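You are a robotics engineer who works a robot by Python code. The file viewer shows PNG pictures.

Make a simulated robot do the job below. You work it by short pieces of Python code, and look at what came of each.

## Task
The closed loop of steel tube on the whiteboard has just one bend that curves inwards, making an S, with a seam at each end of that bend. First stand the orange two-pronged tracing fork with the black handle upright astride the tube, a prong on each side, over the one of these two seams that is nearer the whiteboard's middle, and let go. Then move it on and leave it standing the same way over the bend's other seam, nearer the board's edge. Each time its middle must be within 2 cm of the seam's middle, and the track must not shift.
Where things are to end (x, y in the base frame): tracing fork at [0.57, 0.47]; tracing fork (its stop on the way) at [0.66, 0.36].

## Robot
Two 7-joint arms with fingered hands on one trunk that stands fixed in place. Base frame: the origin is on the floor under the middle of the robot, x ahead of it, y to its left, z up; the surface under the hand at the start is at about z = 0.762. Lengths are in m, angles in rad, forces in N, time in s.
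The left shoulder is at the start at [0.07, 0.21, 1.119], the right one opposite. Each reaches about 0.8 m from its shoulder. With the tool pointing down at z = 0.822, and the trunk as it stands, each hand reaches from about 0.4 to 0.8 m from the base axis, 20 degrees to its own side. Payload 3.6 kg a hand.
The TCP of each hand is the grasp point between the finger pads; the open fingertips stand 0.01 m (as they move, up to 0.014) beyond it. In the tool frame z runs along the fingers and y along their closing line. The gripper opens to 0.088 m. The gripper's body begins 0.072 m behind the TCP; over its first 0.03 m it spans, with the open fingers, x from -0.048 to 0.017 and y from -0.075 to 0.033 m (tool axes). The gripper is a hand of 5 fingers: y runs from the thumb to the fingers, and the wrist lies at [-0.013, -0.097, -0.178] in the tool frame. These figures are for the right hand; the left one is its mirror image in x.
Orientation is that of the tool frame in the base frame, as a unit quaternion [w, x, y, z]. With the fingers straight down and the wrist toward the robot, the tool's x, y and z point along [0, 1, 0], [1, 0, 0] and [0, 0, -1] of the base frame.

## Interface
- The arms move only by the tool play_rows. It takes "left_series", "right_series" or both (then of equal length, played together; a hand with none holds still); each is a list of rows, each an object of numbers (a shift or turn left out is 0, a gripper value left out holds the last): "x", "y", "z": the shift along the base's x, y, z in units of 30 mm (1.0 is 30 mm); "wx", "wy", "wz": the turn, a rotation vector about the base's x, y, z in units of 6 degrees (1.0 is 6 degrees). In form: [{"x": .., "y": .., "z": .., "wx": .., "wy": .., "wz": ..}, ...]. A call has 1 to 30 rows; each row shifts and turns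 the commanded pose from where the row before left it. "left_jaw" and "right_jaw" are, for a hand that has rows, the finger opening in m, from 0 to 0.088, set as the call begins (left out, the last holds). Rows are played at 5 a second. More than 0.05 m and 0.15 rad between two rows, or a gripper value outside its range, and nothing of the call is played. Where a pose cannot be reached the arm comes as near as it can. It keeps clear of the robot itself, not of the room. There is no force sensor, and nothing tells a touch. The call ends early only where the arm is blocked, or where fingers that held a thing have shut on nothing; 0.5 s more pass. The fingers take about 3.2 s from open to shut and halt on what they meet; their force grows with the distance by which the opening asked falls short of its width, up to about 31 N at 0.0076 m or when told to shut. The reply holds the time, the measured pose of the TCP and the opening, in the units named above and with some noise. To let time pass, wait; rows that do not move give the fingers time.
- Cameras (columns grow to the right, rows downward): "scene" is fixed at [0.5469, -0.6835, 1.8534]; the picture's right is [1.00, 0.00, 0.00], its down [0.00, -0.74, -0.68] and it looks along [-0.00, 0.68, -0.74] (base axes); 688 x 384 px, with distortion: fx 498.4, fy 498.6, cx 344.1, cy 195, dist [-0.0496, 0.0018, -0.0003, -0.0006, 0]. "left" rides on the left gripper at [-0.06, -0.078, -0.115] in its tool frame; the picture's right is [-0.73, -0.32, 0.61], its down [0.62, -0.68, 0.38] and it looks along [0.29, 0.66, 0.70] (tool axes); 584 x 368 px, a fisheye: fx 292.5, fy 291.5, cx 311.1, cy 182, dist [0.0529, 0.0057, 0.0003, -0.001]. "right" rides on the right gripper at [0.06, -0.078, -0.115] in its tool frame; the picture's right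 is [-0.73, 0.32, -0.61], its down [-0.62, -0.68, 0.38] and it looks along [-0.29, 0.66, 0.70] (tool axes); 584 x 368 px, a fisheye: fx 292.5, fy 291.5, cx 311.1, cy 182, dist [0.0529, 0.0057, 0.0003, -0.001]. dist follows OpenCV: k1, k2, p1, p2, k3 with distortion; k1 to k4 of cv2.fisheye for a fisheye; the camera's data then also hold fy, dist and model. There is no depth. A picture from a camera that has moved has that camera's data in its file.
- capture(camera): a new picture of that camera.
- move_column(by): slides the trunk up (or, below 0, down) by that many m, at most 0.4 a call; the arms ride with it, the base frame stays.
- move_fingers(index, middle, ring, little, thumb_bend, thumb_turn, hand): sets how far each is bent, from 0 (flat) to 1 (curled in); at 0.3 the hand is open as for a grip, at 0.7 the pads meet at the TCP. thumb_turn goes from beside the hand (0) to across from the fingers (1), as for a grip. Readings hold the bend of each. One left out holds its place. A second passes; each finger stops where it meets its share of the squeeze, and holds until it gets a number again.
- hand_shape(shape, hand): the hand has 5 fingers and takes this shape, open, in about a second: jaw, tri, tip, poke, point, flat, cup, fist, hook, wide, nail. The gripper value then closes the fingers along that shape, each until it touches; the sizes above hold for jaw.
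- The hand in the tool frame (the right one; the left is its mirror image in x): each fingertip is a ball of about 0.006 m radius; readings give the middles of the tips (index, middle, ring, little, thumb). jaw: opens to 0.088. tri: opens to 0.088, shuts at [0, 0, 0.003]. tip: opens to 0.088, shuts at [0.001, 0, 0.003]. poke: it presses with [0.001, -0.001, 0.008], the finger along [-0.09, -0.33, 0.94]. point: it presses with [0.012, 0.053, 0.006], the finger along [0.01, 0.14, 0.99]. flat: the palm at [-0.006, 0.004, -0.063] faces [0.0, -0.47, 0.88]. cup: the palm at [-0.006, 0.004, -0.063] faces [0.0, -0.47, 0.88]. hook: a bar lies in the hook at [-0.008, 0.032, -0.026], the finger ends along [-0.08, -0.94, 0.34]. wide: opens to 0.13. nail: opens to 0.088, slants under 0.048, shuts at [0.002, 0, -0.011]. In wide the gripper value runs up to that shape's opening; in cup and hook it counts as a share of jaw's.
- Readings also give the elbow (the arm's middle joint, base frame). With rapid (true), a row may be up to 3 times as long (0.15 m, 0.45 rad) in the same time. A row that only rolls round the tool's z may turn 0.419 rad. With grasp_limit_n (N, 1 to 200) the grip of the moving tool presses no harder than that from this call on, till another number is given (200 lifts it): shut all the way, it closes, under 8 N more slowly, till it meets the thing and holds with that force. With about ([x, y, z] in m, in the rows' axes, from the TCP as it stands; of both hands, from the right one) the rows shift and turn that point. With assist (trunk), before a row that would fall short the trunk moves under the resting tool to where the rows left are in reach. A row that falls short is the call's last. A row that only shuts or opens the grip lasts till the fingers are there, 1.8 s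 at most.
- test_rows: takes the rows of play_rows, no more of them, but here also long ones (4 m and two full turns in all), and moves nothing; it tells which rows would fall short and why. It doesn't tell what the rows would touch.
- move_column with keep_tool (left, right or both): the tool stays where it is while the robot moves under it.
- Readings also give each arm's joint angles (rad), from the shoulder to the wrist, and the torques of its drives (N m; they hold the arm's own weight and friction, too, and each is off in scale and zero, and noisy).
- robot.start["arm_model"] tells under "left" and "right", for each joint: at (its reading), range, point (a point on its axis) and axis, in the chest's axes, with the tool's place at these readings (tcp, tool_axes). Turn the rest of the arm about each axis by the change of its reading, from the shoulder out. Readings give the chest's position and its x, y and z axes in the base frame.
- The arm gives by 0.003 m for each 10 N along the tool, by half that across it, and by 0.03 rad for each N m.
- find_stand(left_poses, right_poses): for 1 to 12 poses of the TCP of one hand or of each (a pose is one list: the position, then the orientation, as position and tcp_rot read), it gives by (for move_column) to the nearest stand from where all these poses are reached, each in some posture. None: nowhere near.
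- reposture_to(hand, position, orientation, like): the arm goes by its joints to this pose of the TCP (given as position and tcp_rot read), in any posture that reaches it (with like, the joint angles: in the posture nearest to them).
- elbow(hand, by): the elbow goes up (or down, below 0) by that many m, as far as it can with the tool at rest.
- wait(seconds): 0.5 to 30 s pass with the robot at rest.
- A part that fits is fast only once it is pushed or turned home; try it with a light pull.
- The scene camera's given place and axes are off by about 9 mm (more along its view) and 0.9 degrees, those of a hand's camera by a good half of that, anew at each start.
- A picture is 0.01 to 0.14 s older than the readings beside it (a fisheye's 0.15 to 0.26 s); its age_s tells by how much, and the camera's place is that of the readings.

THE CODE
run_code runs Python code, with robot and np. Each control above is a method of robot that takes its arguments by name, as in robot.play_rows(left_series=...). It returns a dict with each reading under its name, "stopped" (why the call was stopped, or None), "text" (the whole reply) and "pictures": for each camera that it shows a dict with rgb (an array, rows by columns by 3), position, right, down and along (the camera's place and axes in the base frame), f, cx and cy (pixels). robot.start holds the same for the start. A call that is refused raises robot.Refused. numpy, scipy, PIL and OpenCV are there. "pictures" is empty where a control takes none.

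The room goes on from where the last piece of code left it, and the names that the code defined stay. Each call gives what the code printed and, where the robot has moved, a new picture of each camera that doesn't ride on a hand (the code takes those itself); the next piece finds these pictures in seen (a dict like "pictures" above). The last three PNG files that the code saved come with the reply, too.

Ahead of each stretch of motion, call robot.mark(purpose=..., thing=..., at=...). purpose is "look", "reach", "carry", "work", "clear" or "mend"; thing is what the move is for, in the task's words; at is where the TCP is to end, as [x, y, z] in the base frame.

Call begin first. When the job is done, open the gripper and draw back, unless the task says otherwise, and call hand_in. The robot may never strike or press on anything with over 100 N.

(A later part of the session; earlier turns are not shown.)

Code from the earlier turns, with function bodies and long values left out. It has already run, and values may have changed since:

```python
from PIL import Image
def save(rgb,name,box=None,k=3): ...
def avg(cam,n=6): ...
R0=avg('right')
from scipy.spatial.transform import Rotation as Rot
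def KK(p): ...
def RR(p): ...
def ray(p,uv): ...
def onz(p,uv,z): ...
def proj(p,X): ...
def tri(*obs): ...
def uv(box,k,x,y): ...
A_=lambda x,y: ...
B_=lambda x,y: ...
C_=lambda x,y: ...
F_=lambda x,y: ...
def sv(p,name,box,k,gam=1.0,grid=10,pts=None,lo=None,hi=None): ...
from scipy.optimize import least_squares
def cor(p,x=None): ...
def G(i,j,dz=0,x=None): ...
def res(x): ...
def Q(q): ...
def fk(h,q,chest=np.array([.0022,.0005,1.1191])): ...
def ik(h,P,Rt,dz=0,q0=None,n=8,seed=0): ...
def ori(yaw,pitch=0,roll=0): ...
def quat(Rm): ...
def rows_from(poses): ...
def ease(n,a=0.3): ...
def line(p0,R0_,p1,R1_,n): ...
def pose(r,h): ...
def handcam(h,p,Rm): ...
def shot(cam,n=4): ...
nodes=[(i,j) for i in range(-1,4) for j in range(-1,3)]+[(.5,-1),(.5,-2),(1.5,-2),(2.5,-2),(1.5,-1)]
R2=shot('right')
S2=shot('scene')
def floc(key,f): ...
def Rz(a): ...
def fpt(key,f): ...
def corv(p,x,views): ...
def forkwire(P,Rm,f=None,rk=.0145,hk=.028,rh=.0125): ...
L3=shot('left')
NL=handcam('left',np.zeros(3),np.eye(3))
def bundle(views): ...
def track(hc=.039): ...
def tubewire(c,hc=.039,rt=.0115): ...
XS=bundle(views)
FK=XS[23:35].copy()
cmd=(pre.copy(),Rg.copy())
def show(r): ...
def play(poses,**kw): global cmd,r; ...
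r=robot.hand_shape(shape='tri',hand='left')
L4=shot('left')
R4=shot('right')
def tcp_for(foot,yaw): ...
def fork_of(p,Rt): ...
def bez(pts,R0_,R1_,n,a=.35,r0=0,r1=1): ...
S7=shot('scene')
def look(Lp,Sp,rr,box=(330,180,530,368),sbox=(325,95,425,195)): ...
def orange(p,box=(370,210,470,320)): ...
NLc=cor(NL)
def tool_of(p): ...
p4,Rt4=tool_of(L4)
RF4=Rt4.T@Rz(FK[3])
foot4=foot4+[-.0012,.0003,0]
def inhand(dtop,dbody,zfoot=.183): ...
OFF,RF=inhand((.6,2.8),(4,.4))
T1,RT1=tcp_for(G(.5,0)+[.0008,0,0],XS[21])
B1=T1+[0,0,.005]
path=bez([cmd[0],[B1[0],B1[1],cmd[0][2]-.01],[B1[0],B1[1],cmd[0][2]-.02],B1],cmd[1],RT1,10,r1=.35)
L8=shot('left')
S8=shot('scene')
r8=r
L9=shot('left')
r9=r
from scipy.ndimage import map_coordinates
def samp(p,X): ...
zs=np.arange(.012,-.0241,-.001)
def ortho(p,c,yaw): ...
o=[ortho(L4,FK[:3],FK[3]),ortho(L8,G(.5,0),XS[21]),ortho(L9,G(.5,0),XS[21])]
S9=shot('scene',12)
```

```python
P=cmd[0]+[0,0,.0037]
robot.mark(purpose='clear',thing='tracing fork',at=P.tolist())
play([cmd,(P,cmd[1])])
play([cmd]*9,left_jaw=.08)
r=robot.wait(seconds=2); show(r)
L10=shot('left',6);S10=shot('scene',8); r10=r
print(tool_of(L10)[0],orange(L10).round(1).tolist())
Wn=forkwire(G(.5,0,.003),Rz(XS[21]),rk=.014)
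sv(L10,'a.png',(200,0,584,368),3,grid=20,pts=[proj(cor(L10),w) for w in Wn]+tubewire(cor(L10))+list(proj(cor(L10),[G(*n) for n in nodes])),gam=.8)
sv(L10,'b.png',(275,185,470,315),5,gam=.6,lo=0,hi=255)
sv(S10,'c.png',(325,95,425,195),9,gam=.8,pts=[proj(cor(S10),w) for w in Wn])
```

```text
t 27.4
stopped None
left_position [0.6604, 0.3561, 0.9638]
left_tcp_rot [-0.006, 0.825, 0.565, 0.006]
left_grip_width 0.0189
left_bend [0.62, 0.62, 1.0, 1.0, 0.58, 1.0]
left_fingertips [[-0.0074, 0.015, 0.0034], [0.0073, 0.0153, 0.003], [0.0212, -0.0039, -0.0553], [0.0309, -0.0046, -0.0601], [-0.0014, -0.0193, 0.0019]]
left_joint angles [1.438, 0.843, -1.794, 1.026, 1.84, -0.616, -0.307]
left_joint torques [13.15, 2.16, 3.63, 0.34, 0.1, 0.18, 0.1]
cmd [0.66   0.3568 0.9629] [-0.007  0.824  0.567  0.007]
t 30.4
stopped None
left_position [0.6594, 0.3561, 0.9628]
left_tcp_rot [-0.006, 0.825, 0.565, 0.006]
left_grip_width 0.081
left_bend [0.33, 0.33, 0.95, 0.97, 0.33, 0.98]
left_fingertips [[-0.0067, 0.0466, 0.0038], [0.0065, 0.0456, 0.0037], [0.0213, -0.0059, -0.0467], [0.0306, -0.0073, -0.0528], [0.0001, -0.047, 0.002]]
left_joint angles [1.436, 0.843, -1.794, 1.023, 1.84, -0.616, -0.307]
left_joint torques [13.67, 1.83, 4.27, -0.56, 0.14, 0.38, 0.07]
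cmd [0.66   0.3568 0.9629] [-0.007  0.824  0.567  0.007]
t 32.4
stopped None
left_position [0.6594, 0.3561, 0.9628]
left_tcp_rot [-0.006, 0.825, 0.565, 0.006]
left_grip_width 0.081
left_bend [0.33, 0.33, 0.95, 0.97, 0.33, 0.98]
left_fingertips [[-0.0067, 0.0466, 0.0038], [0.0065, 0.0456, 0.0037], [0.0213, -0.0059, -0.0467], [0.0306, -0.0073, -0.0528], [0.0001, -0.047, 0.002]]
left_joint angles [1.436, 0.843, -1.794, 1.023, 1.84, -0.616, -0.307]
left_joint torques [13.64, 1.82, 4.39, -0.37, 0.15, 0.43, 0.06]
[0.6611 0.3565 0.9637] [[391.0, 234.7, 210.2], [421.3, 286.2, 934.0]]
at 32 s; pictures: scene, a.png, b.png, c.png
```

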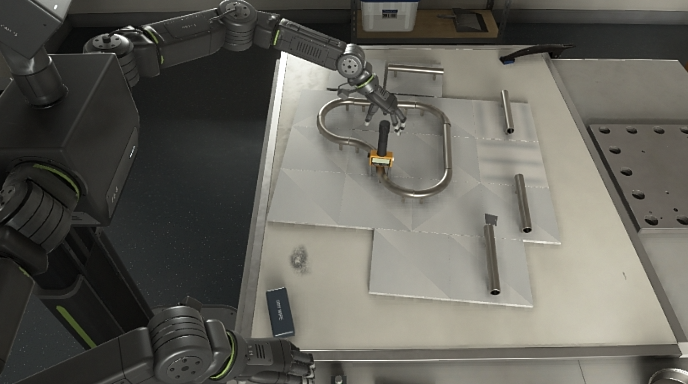

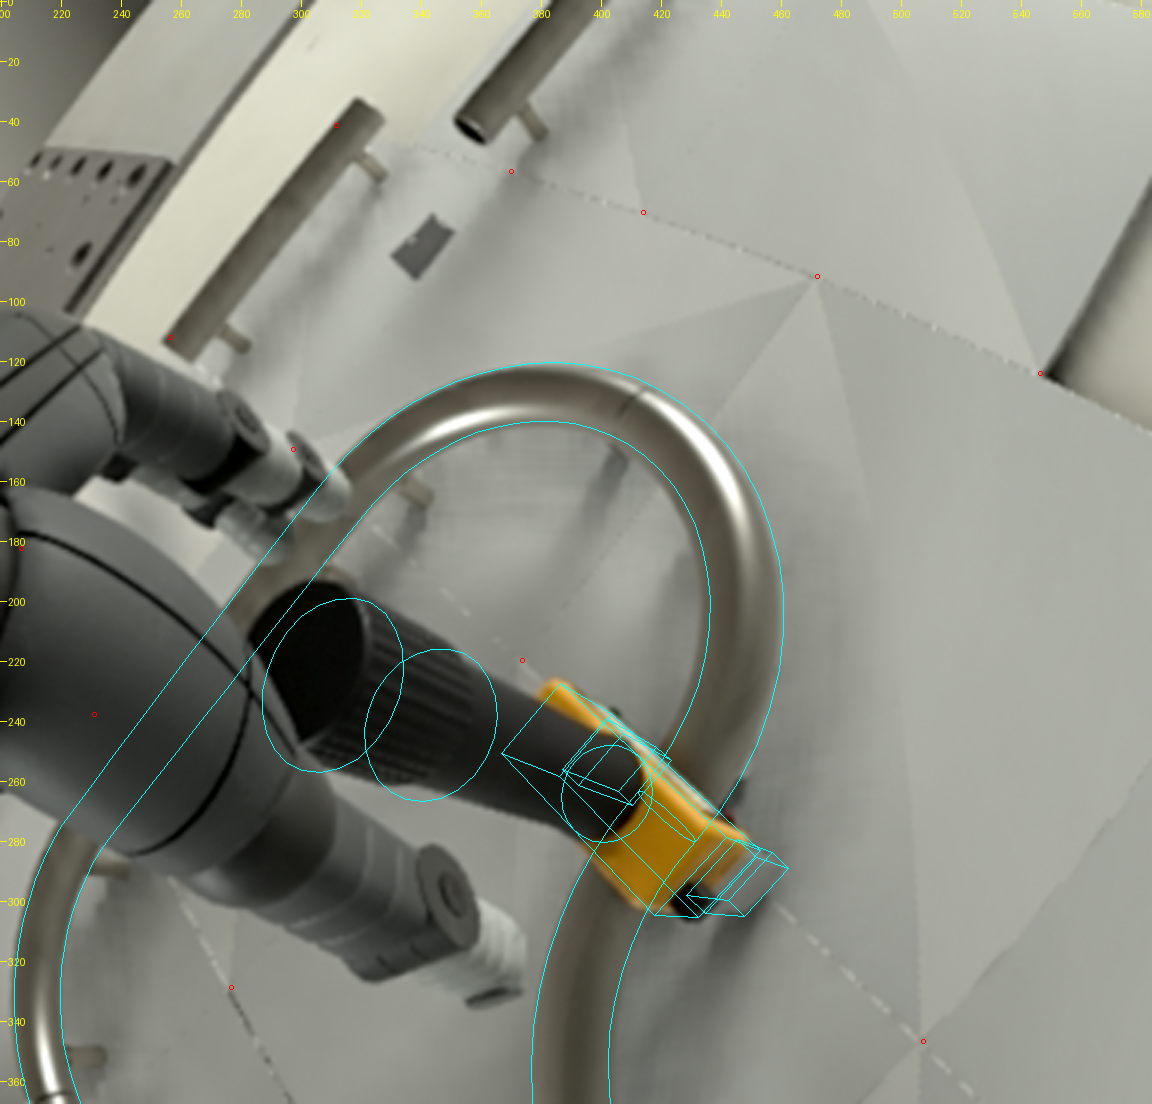

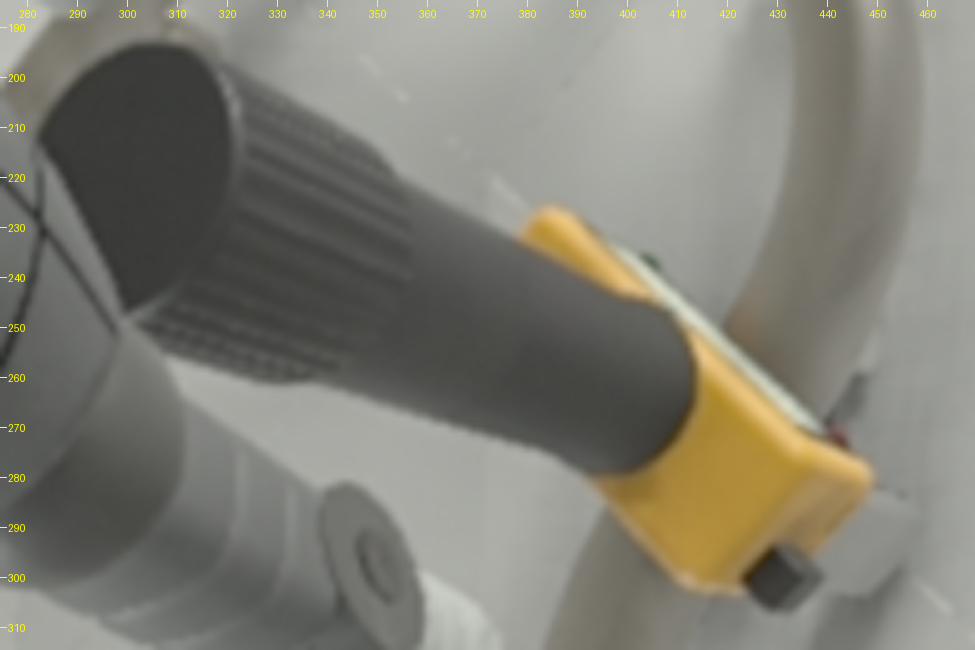

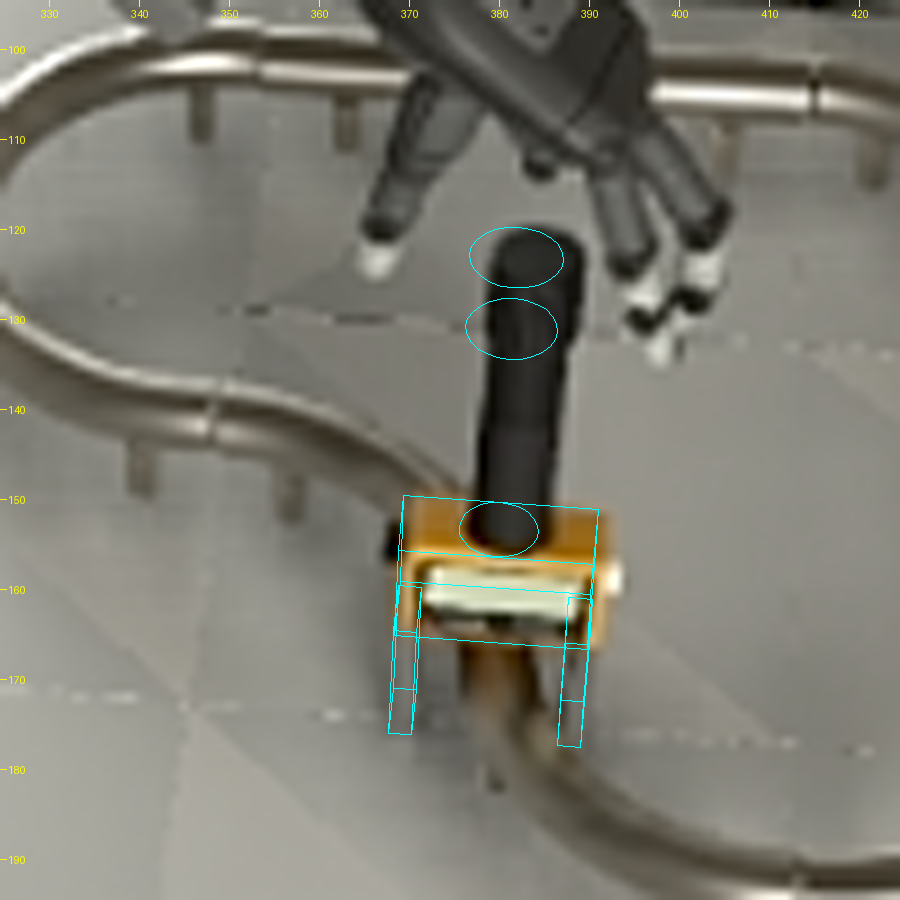

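```python
def centre_rows(p,X0,hs,hw=9):
    out=[]
    g=p['rgb'].mean(2)
    for h in hs:
        u,v=proj(cor(p),X0+[0,0,h])[0]; us=np.arange(u-hw-2,u+hw+2,.1); pr=map_coordinates(g,[0*us+v,us],order=3)
        i=np.argmin(np.abs(us-u)); lo=pr[i-20:i+20].mean()
        l=i
        while l>0 and pr[l]<(lo+pr[:15].mean())/2: l-=1
        rr=i
        while rr<len(us)-1 and pr[rr]<(lo+pr[-15:].mean())/2: rr+=1
        dep=(X0+[0,0,h]-p['position'])@p['along']
        out.append(((us[l]+us[rr])/2-u)*dep/p['f']*1000)
    return np.round(out,1)
hs=np.arange(.11,.195,.01)
print('start',centre_rows(S2,FK[:3],hs))
for nm,p in (('8',S8),('9',S9),('10',S10)): print(nm,centre_rows(p,G(.5,0,.003),hs,7))
def rim(p,pts):
    P0,Rt=tool_of(p); 
    return pts
# top rim circle in tool frame from rim points
def rimfit(pts,z):
    X=np.array([onz(NLc,u,z)[:2] for u in pts]); s=least_squares(lambda c:np.linalg.norm(X-c[:2],axis=1)-c[2],[0,0,.013]); return s.x
E_=lambda x,y:uv((275,185),5,x,y)
r4=[E_(190,52),E_(278,150),E_(62,190),E_(140,328),E_(240,268),E_(110,95)]
r10_=[E_(178,42),E_(229,140),E_(40,135),E_(130,312),E_(195,250),E_(100,72)]
for z in (-.012,-.014,-.016): print(z,rimfit(r4,z),rimfit(r10_,z))
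d=np.abs(S10['rgb']/S10['rgb'][200:300,380:480].mean()-S2['rgb']/S2['rgb'][200:300,380:480].mean()).mean(2)
save(np.clip(d*900,0,255),'a.png',(260,40,600,340),3)
```

```text
start [-0.4 -0.7 -0.5 -1.  -1.1 -1.  -0.6 -0.6 -0.6]
8 [ 2.1  1.7  1.4  1.5  1.4  1.8 -1.4 -0.8  2.9]
9 [ 2.1  1.8  1.4  1.5  1.7  1.9 -2.2  3.8  2.2]
10 [4.4 4.2 4.2 5.  5.3 5.2 5.8 6.3 6.3]
-0.012 [-0.0004 -0.0011  0.0134] [0.0035 0.0029 0.0134]
-0.014 [-0.0014 -0.0027  0.0132] [0.0024 0.0013 0.0132]
-0.016 [-0.0025 -0.0042  0.0129] [ 0.0012 -0.0003  0.0129]
at 32 s; pictures: a.png
```

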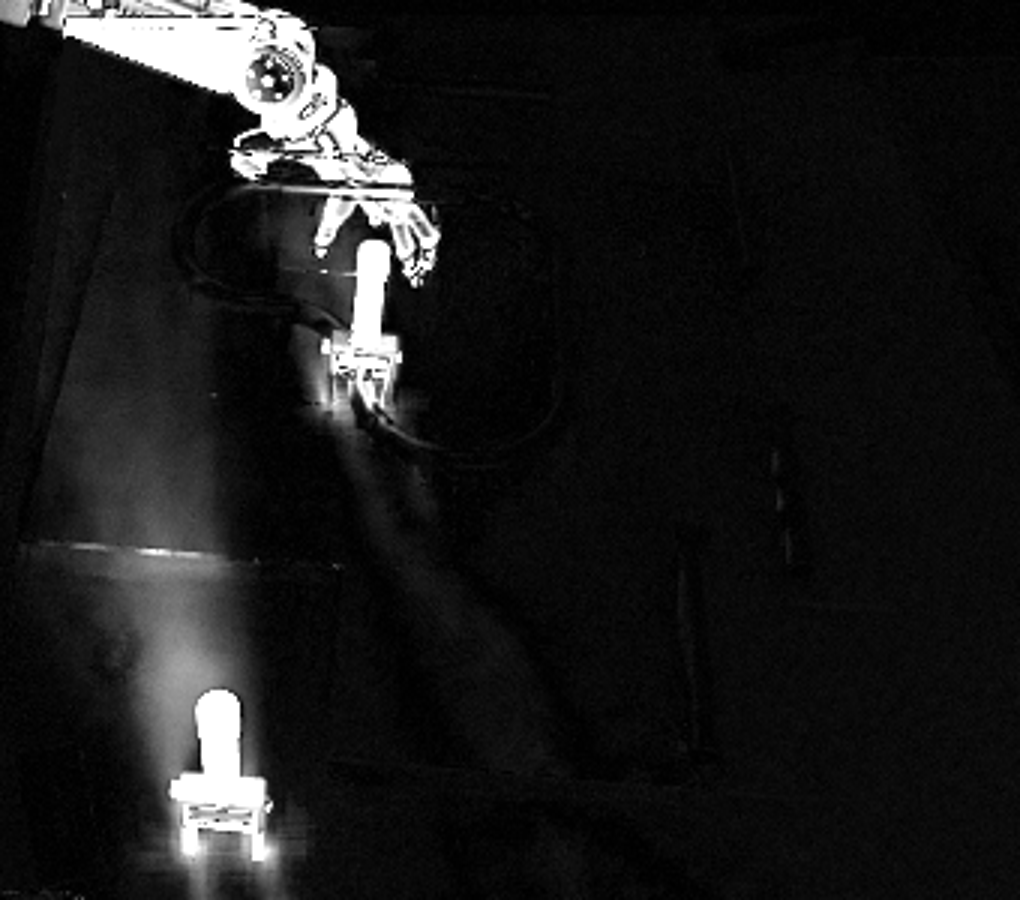

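```python
Rg2=Rot.from_euler('y',1.2,degrees=True).as_matrix()@ori(-21)
P=cmd[0]+[.0042,.0008,.0005]
robot.mark(purpose='reach',thing='tracing fork',at=P.tolist())
ps=line(*cmd,P,Rg2,3)
play(ps+[ps[-1]]*10,left_jaw=0.0,grasp_limit_n=18)
L11=shot('left');S11=shot('scene'); r11=r
print(tool_of(L11)[0],orange(L11).round(1).tolist(),centre_rows(S11,G(.5,0,.003),hs,7))
sv(L11,'b.png',(275,165,470,315),5,gam=.6,lo=0,hi=255)
sv(S11,'c.png',(325,95,425,195),9,gam=.8,pts=[proj(cor(S10),w) for w in Wn])
```

```text
t 35.6
stopped None
left_position [0.6645, 0.3567, 0.9634]
left_tcp_rot [-0.007, 0.825, 0.566, -0.009]
left_grip_width 0.0364
left_bend [0.45, 0.61, 0.99, 1.0, 0.59, 1.0]
left_fingertips [[-0.006, 0.0298, 0.006], [0.009, 0.0145, 0.0039], [0.021, -0.0059, -0.0501], [0.0312, -0.0056, -0.0569], [-0.0018, -0.0162, 0.0026]]
left_joint angles [1.422, 0.808, -1.761, 0.948, 1.89, -0.668, -0.367]
left_joint torques [14.04, 2.26, 3.95, -0.35, 0.23, 0.4, 0.01]
cmd [0.6642 0.3576 0.9634] [-0.006  0.824  0.566 -0.009]
[0.6661 0.3568 0.9629] [[394.2, 236.6, 58.1], [423.5, 283.8, 634.4]] [ 9.2  9.2  9.   9.5  9.7  9.9  0.3  2.7 10.3]
at 36 s; pictures: scene, b.png, c.png
```

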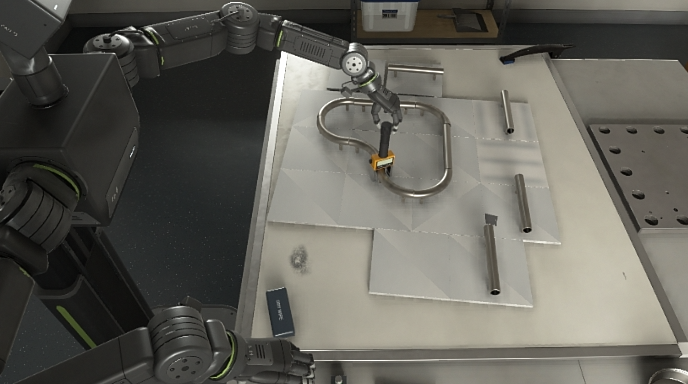

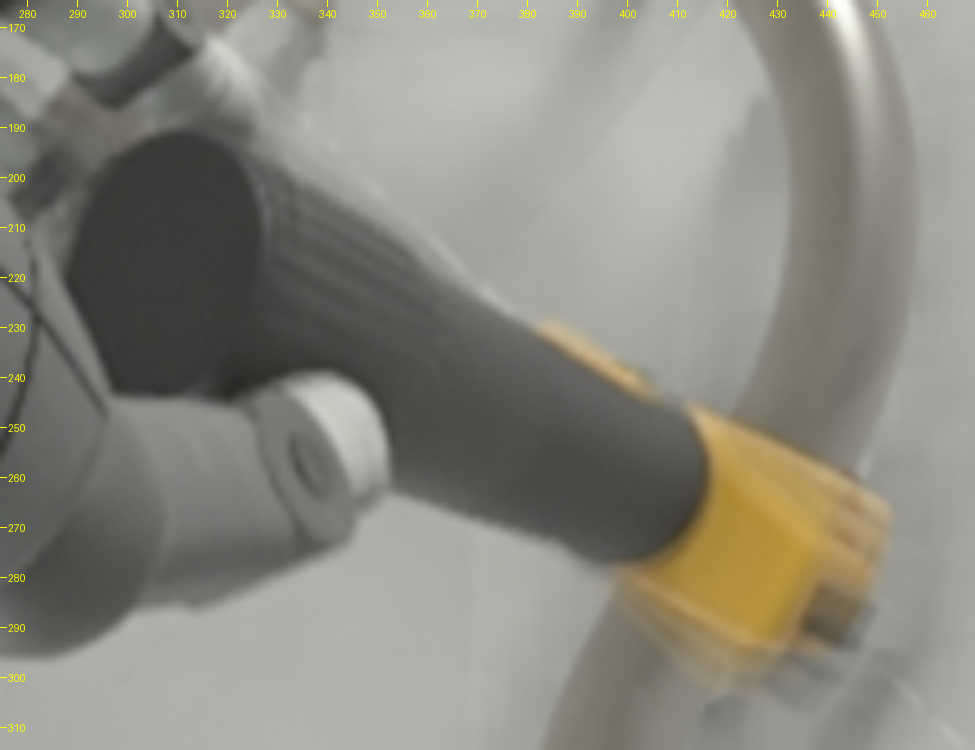

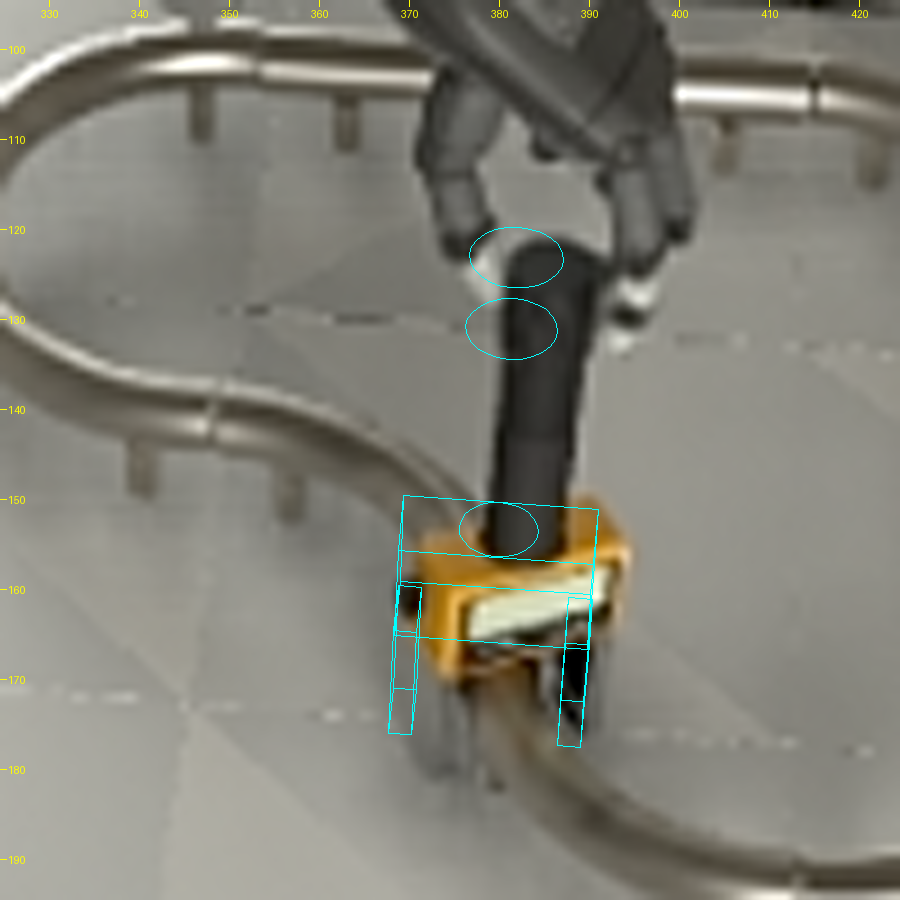

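```python
c=robot.capture(camera='left'); print(c['text'])
L12=shot('left');S12=shot('scene')
sv(L12,'a.png',(200,0,584,368),3,grid=20,pts=tubewire(cor(L12)),gam=.7)
sv(L12,'b.png',(275,165,470,315),5,gam=.6,lo=0,hi=255)
sv(S12,'c.png',(345,105,415,195),11,gam=.8)
print(robot.test_rows(left_series=[{'z':0}])['text'])
```

```text
taken
every row is in reach
left fingertips at the last pose, as now bent (base frame): [[0.688, 0.342, 0.958], [0.681, 0.365, 0.96], [0.668, 0.379, 1.017], [0.671, 0.388, 1.022], [0.652, 0.359, 0.963]]
at 36 s; pictures: scene, a.png, b.png, c.png
```

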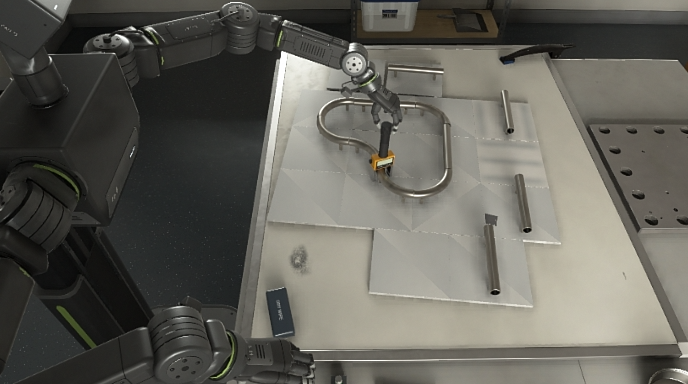

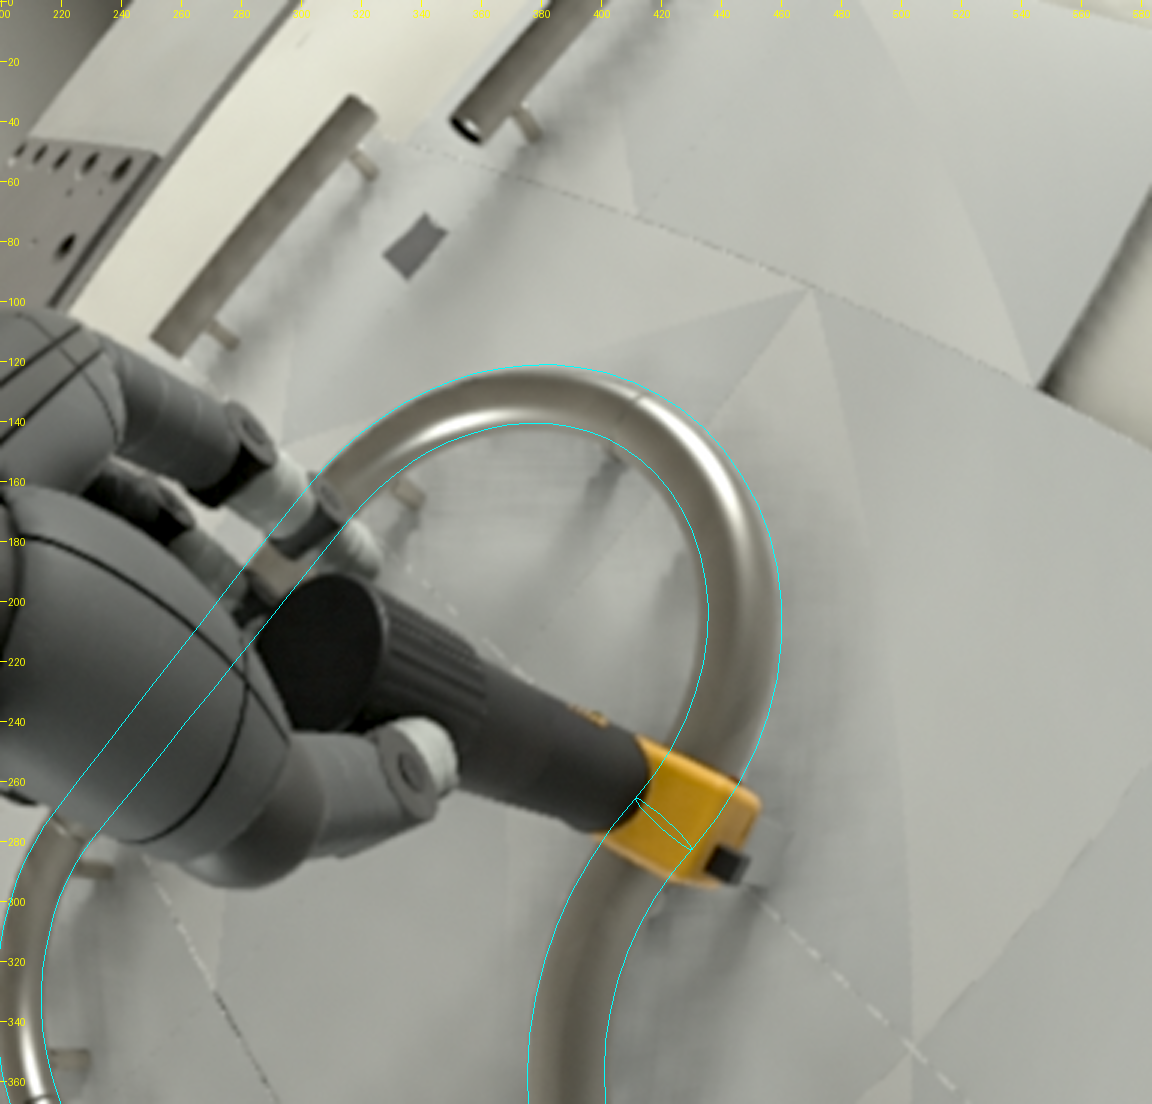

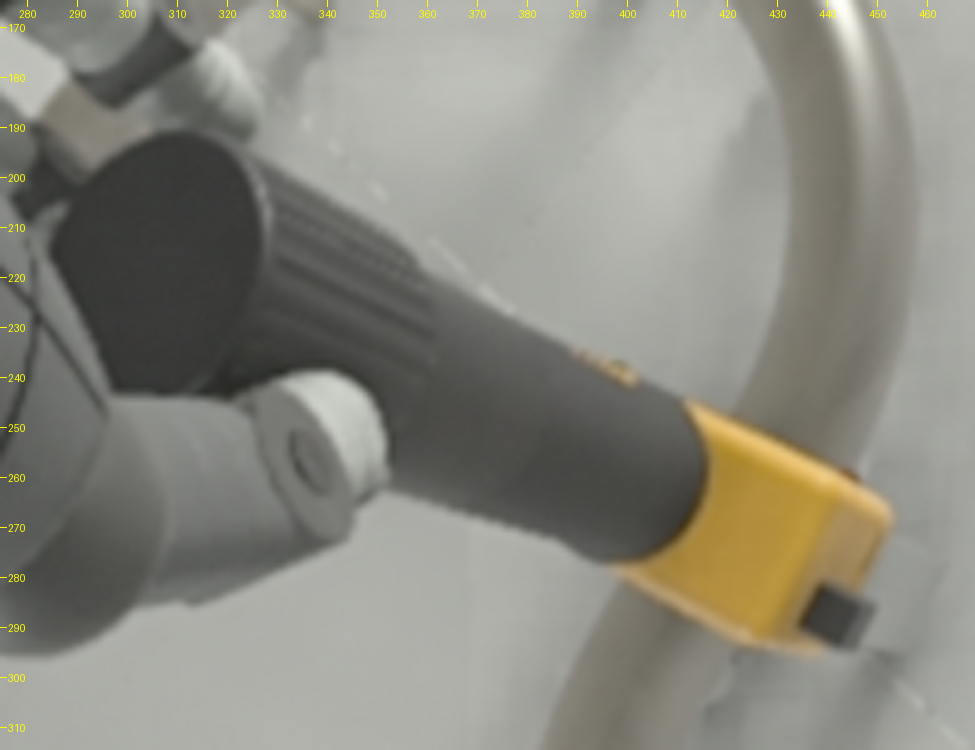

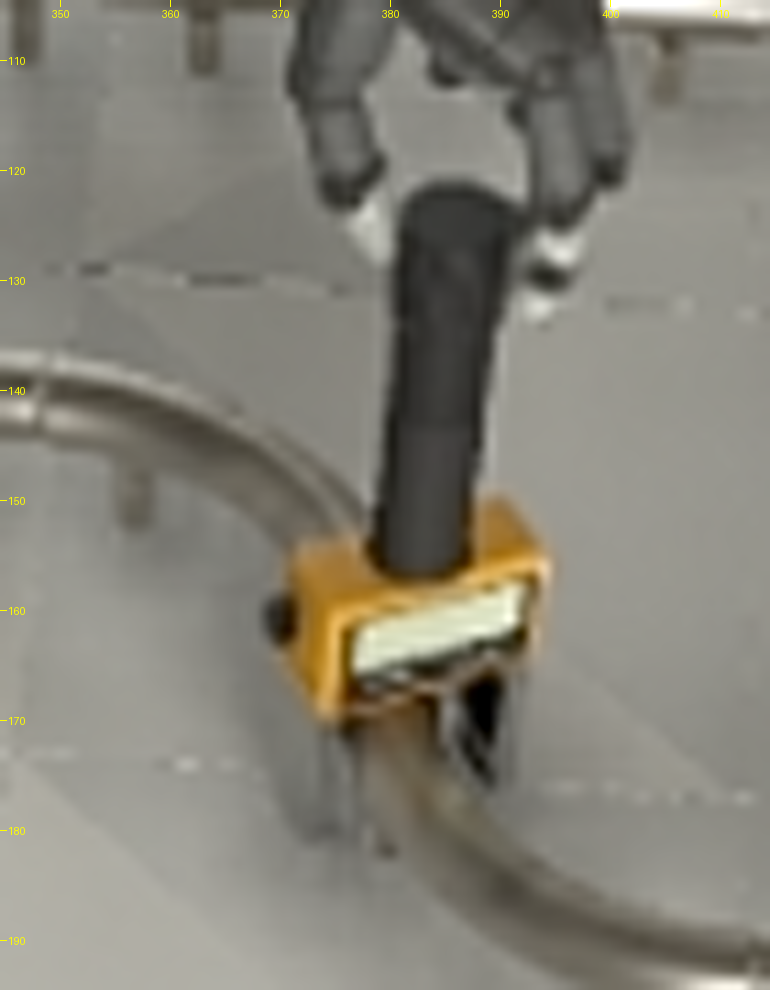

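```python
robot.mark(purpose='mend',thing='tracing fork',at=cmd[0].tolist())
r=robot.move_fingers(hand='left',index=0.7); show(r)
L13=shot('left');S13=shot('scene',8);L13=shot('left')
print(robot.test_rows(left_series=[{'z':0}])['text'])
print(centre_rows(S13,G(.5,0,.003),hs,7))
def diff(p,name):
    d=np.abs(p['rgb']/p['rgb'][200:300,400:480].mean()-S2['rgb']/S2['rgb'][200:300,400:480].mean()).mean(2)
    save(np.clip(d*900,0,255),name,(260,40,600,340),3)
diff(S13,'a.png')
sv(L13,'b.png',(275,165,470,315),5,gam=.6,lo=0,hi=255)
sv(S13,'c.png',(345,105,415,195),11,gam=.8)
```

```text
t 37.1
stopped None
left_position [0.6645, 0.3566, 0.9634]
left_tcp_rot [-0.006, 0.825, 0.566, -0.009]
left_grip_width 0.0
left_bend [0.68, 0.74, 1.0, 1.0, 0.65, 1.0]
left_fingertips [[-0.0056, 0.0075, 0.0044], [0.0097, -0.0009, -0.0024], [0.0207, -0.0046, -0.0544], [0.0317, -0.0047, -0.0594], [0.0014, -0.0031, -0.0015]]
left_joint angles [1.422, 0.808, -1.759, 0.946, 1.892, -0.67, -0.367]
left_joint torques [14.24, 1.78, 4.12, -0.33, 0.18, 0.35, 0.12]
every row is in reach
left fingertips at the last pose, as now bent (base frame): [[0.669, 0.35, 0.959], [0.667, 0.367, 0.965], [0.669, 0.378, 1.018], [0.672, 0.388, 1.022], [0.662, 0.359, 0.965]]
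[ 0.   0.   0.   0.   0.   0.   0.  -5.7  9.4]
at 37 s; pictures: scene, a.png, b.png, c.png
```

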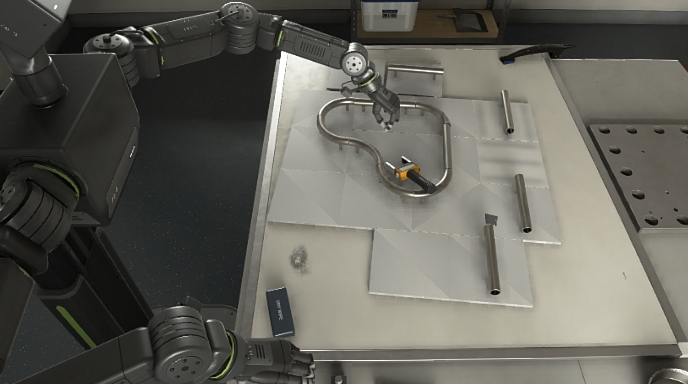

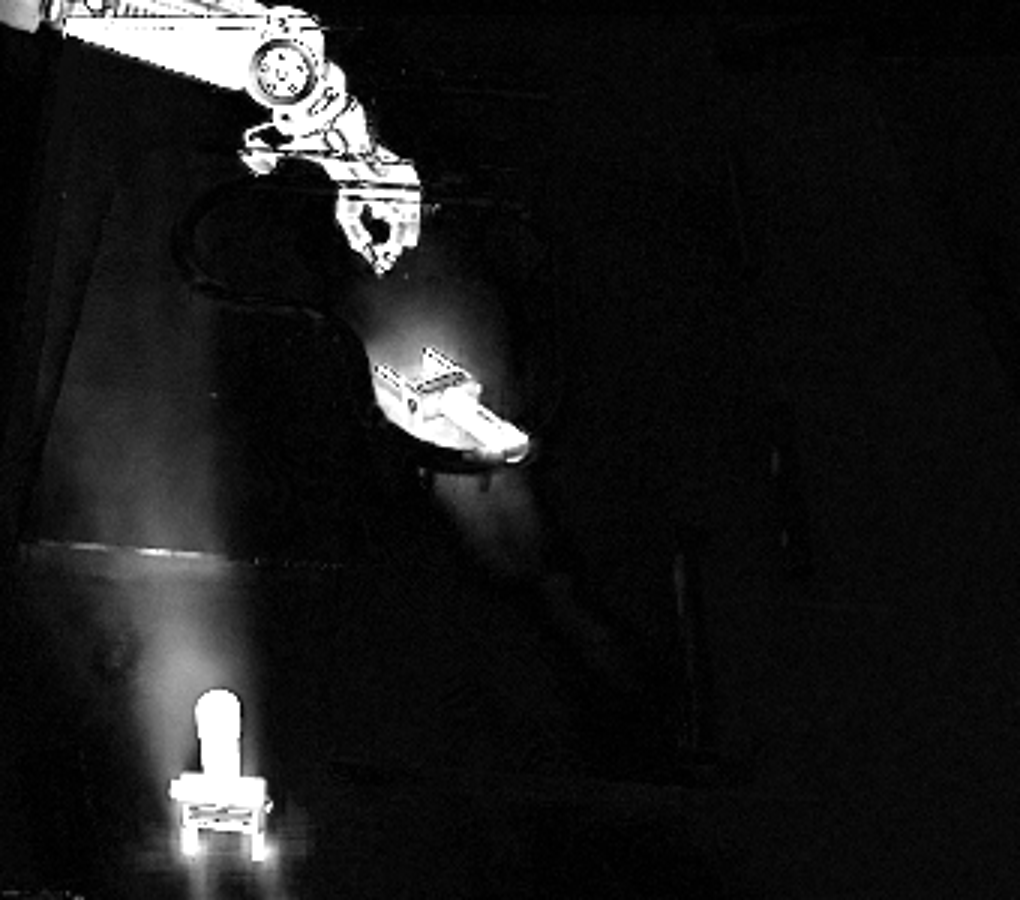

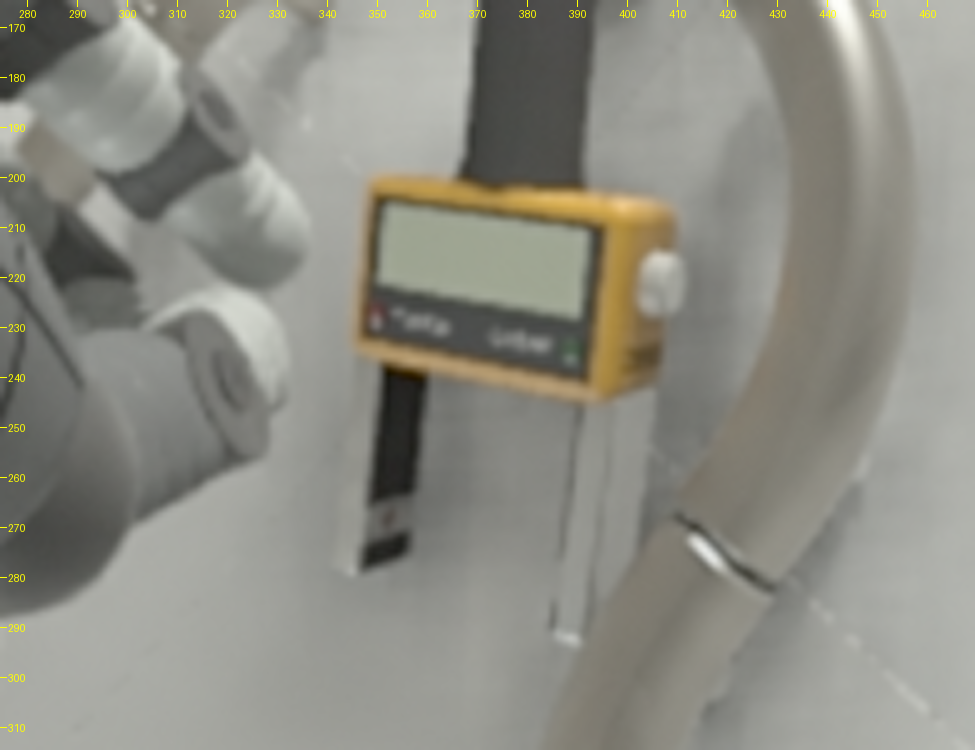

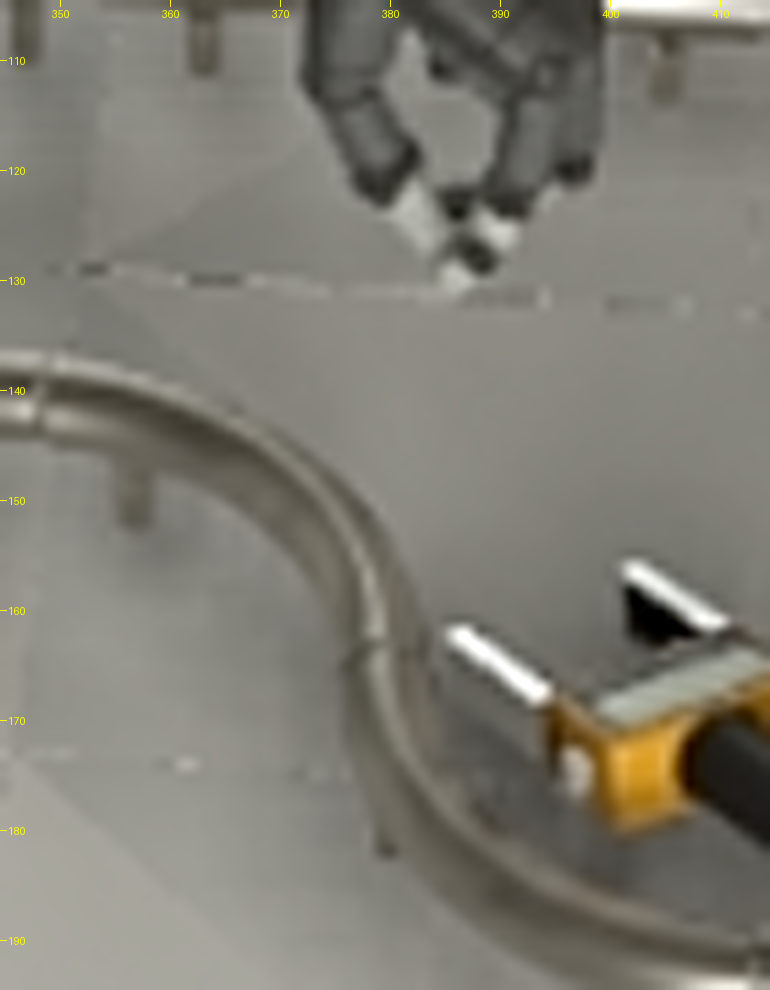

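```python
L14=shot('left',6);S14=shot('scene',8);R14=shot('right')
print(np.abs(L14['rgb']-L13['rgb']).mean())
sv(L14,'a.png',(290,70,470,320),5,gam=.6,lo=0,hi=255)
sv(S14,'b.png',(365,140,460,210),12,gam=.7)
diff(S14,'c.png')
```

```text
0.9737764759529481
at 37 s; pictures: a.png, b.png, c.png
```

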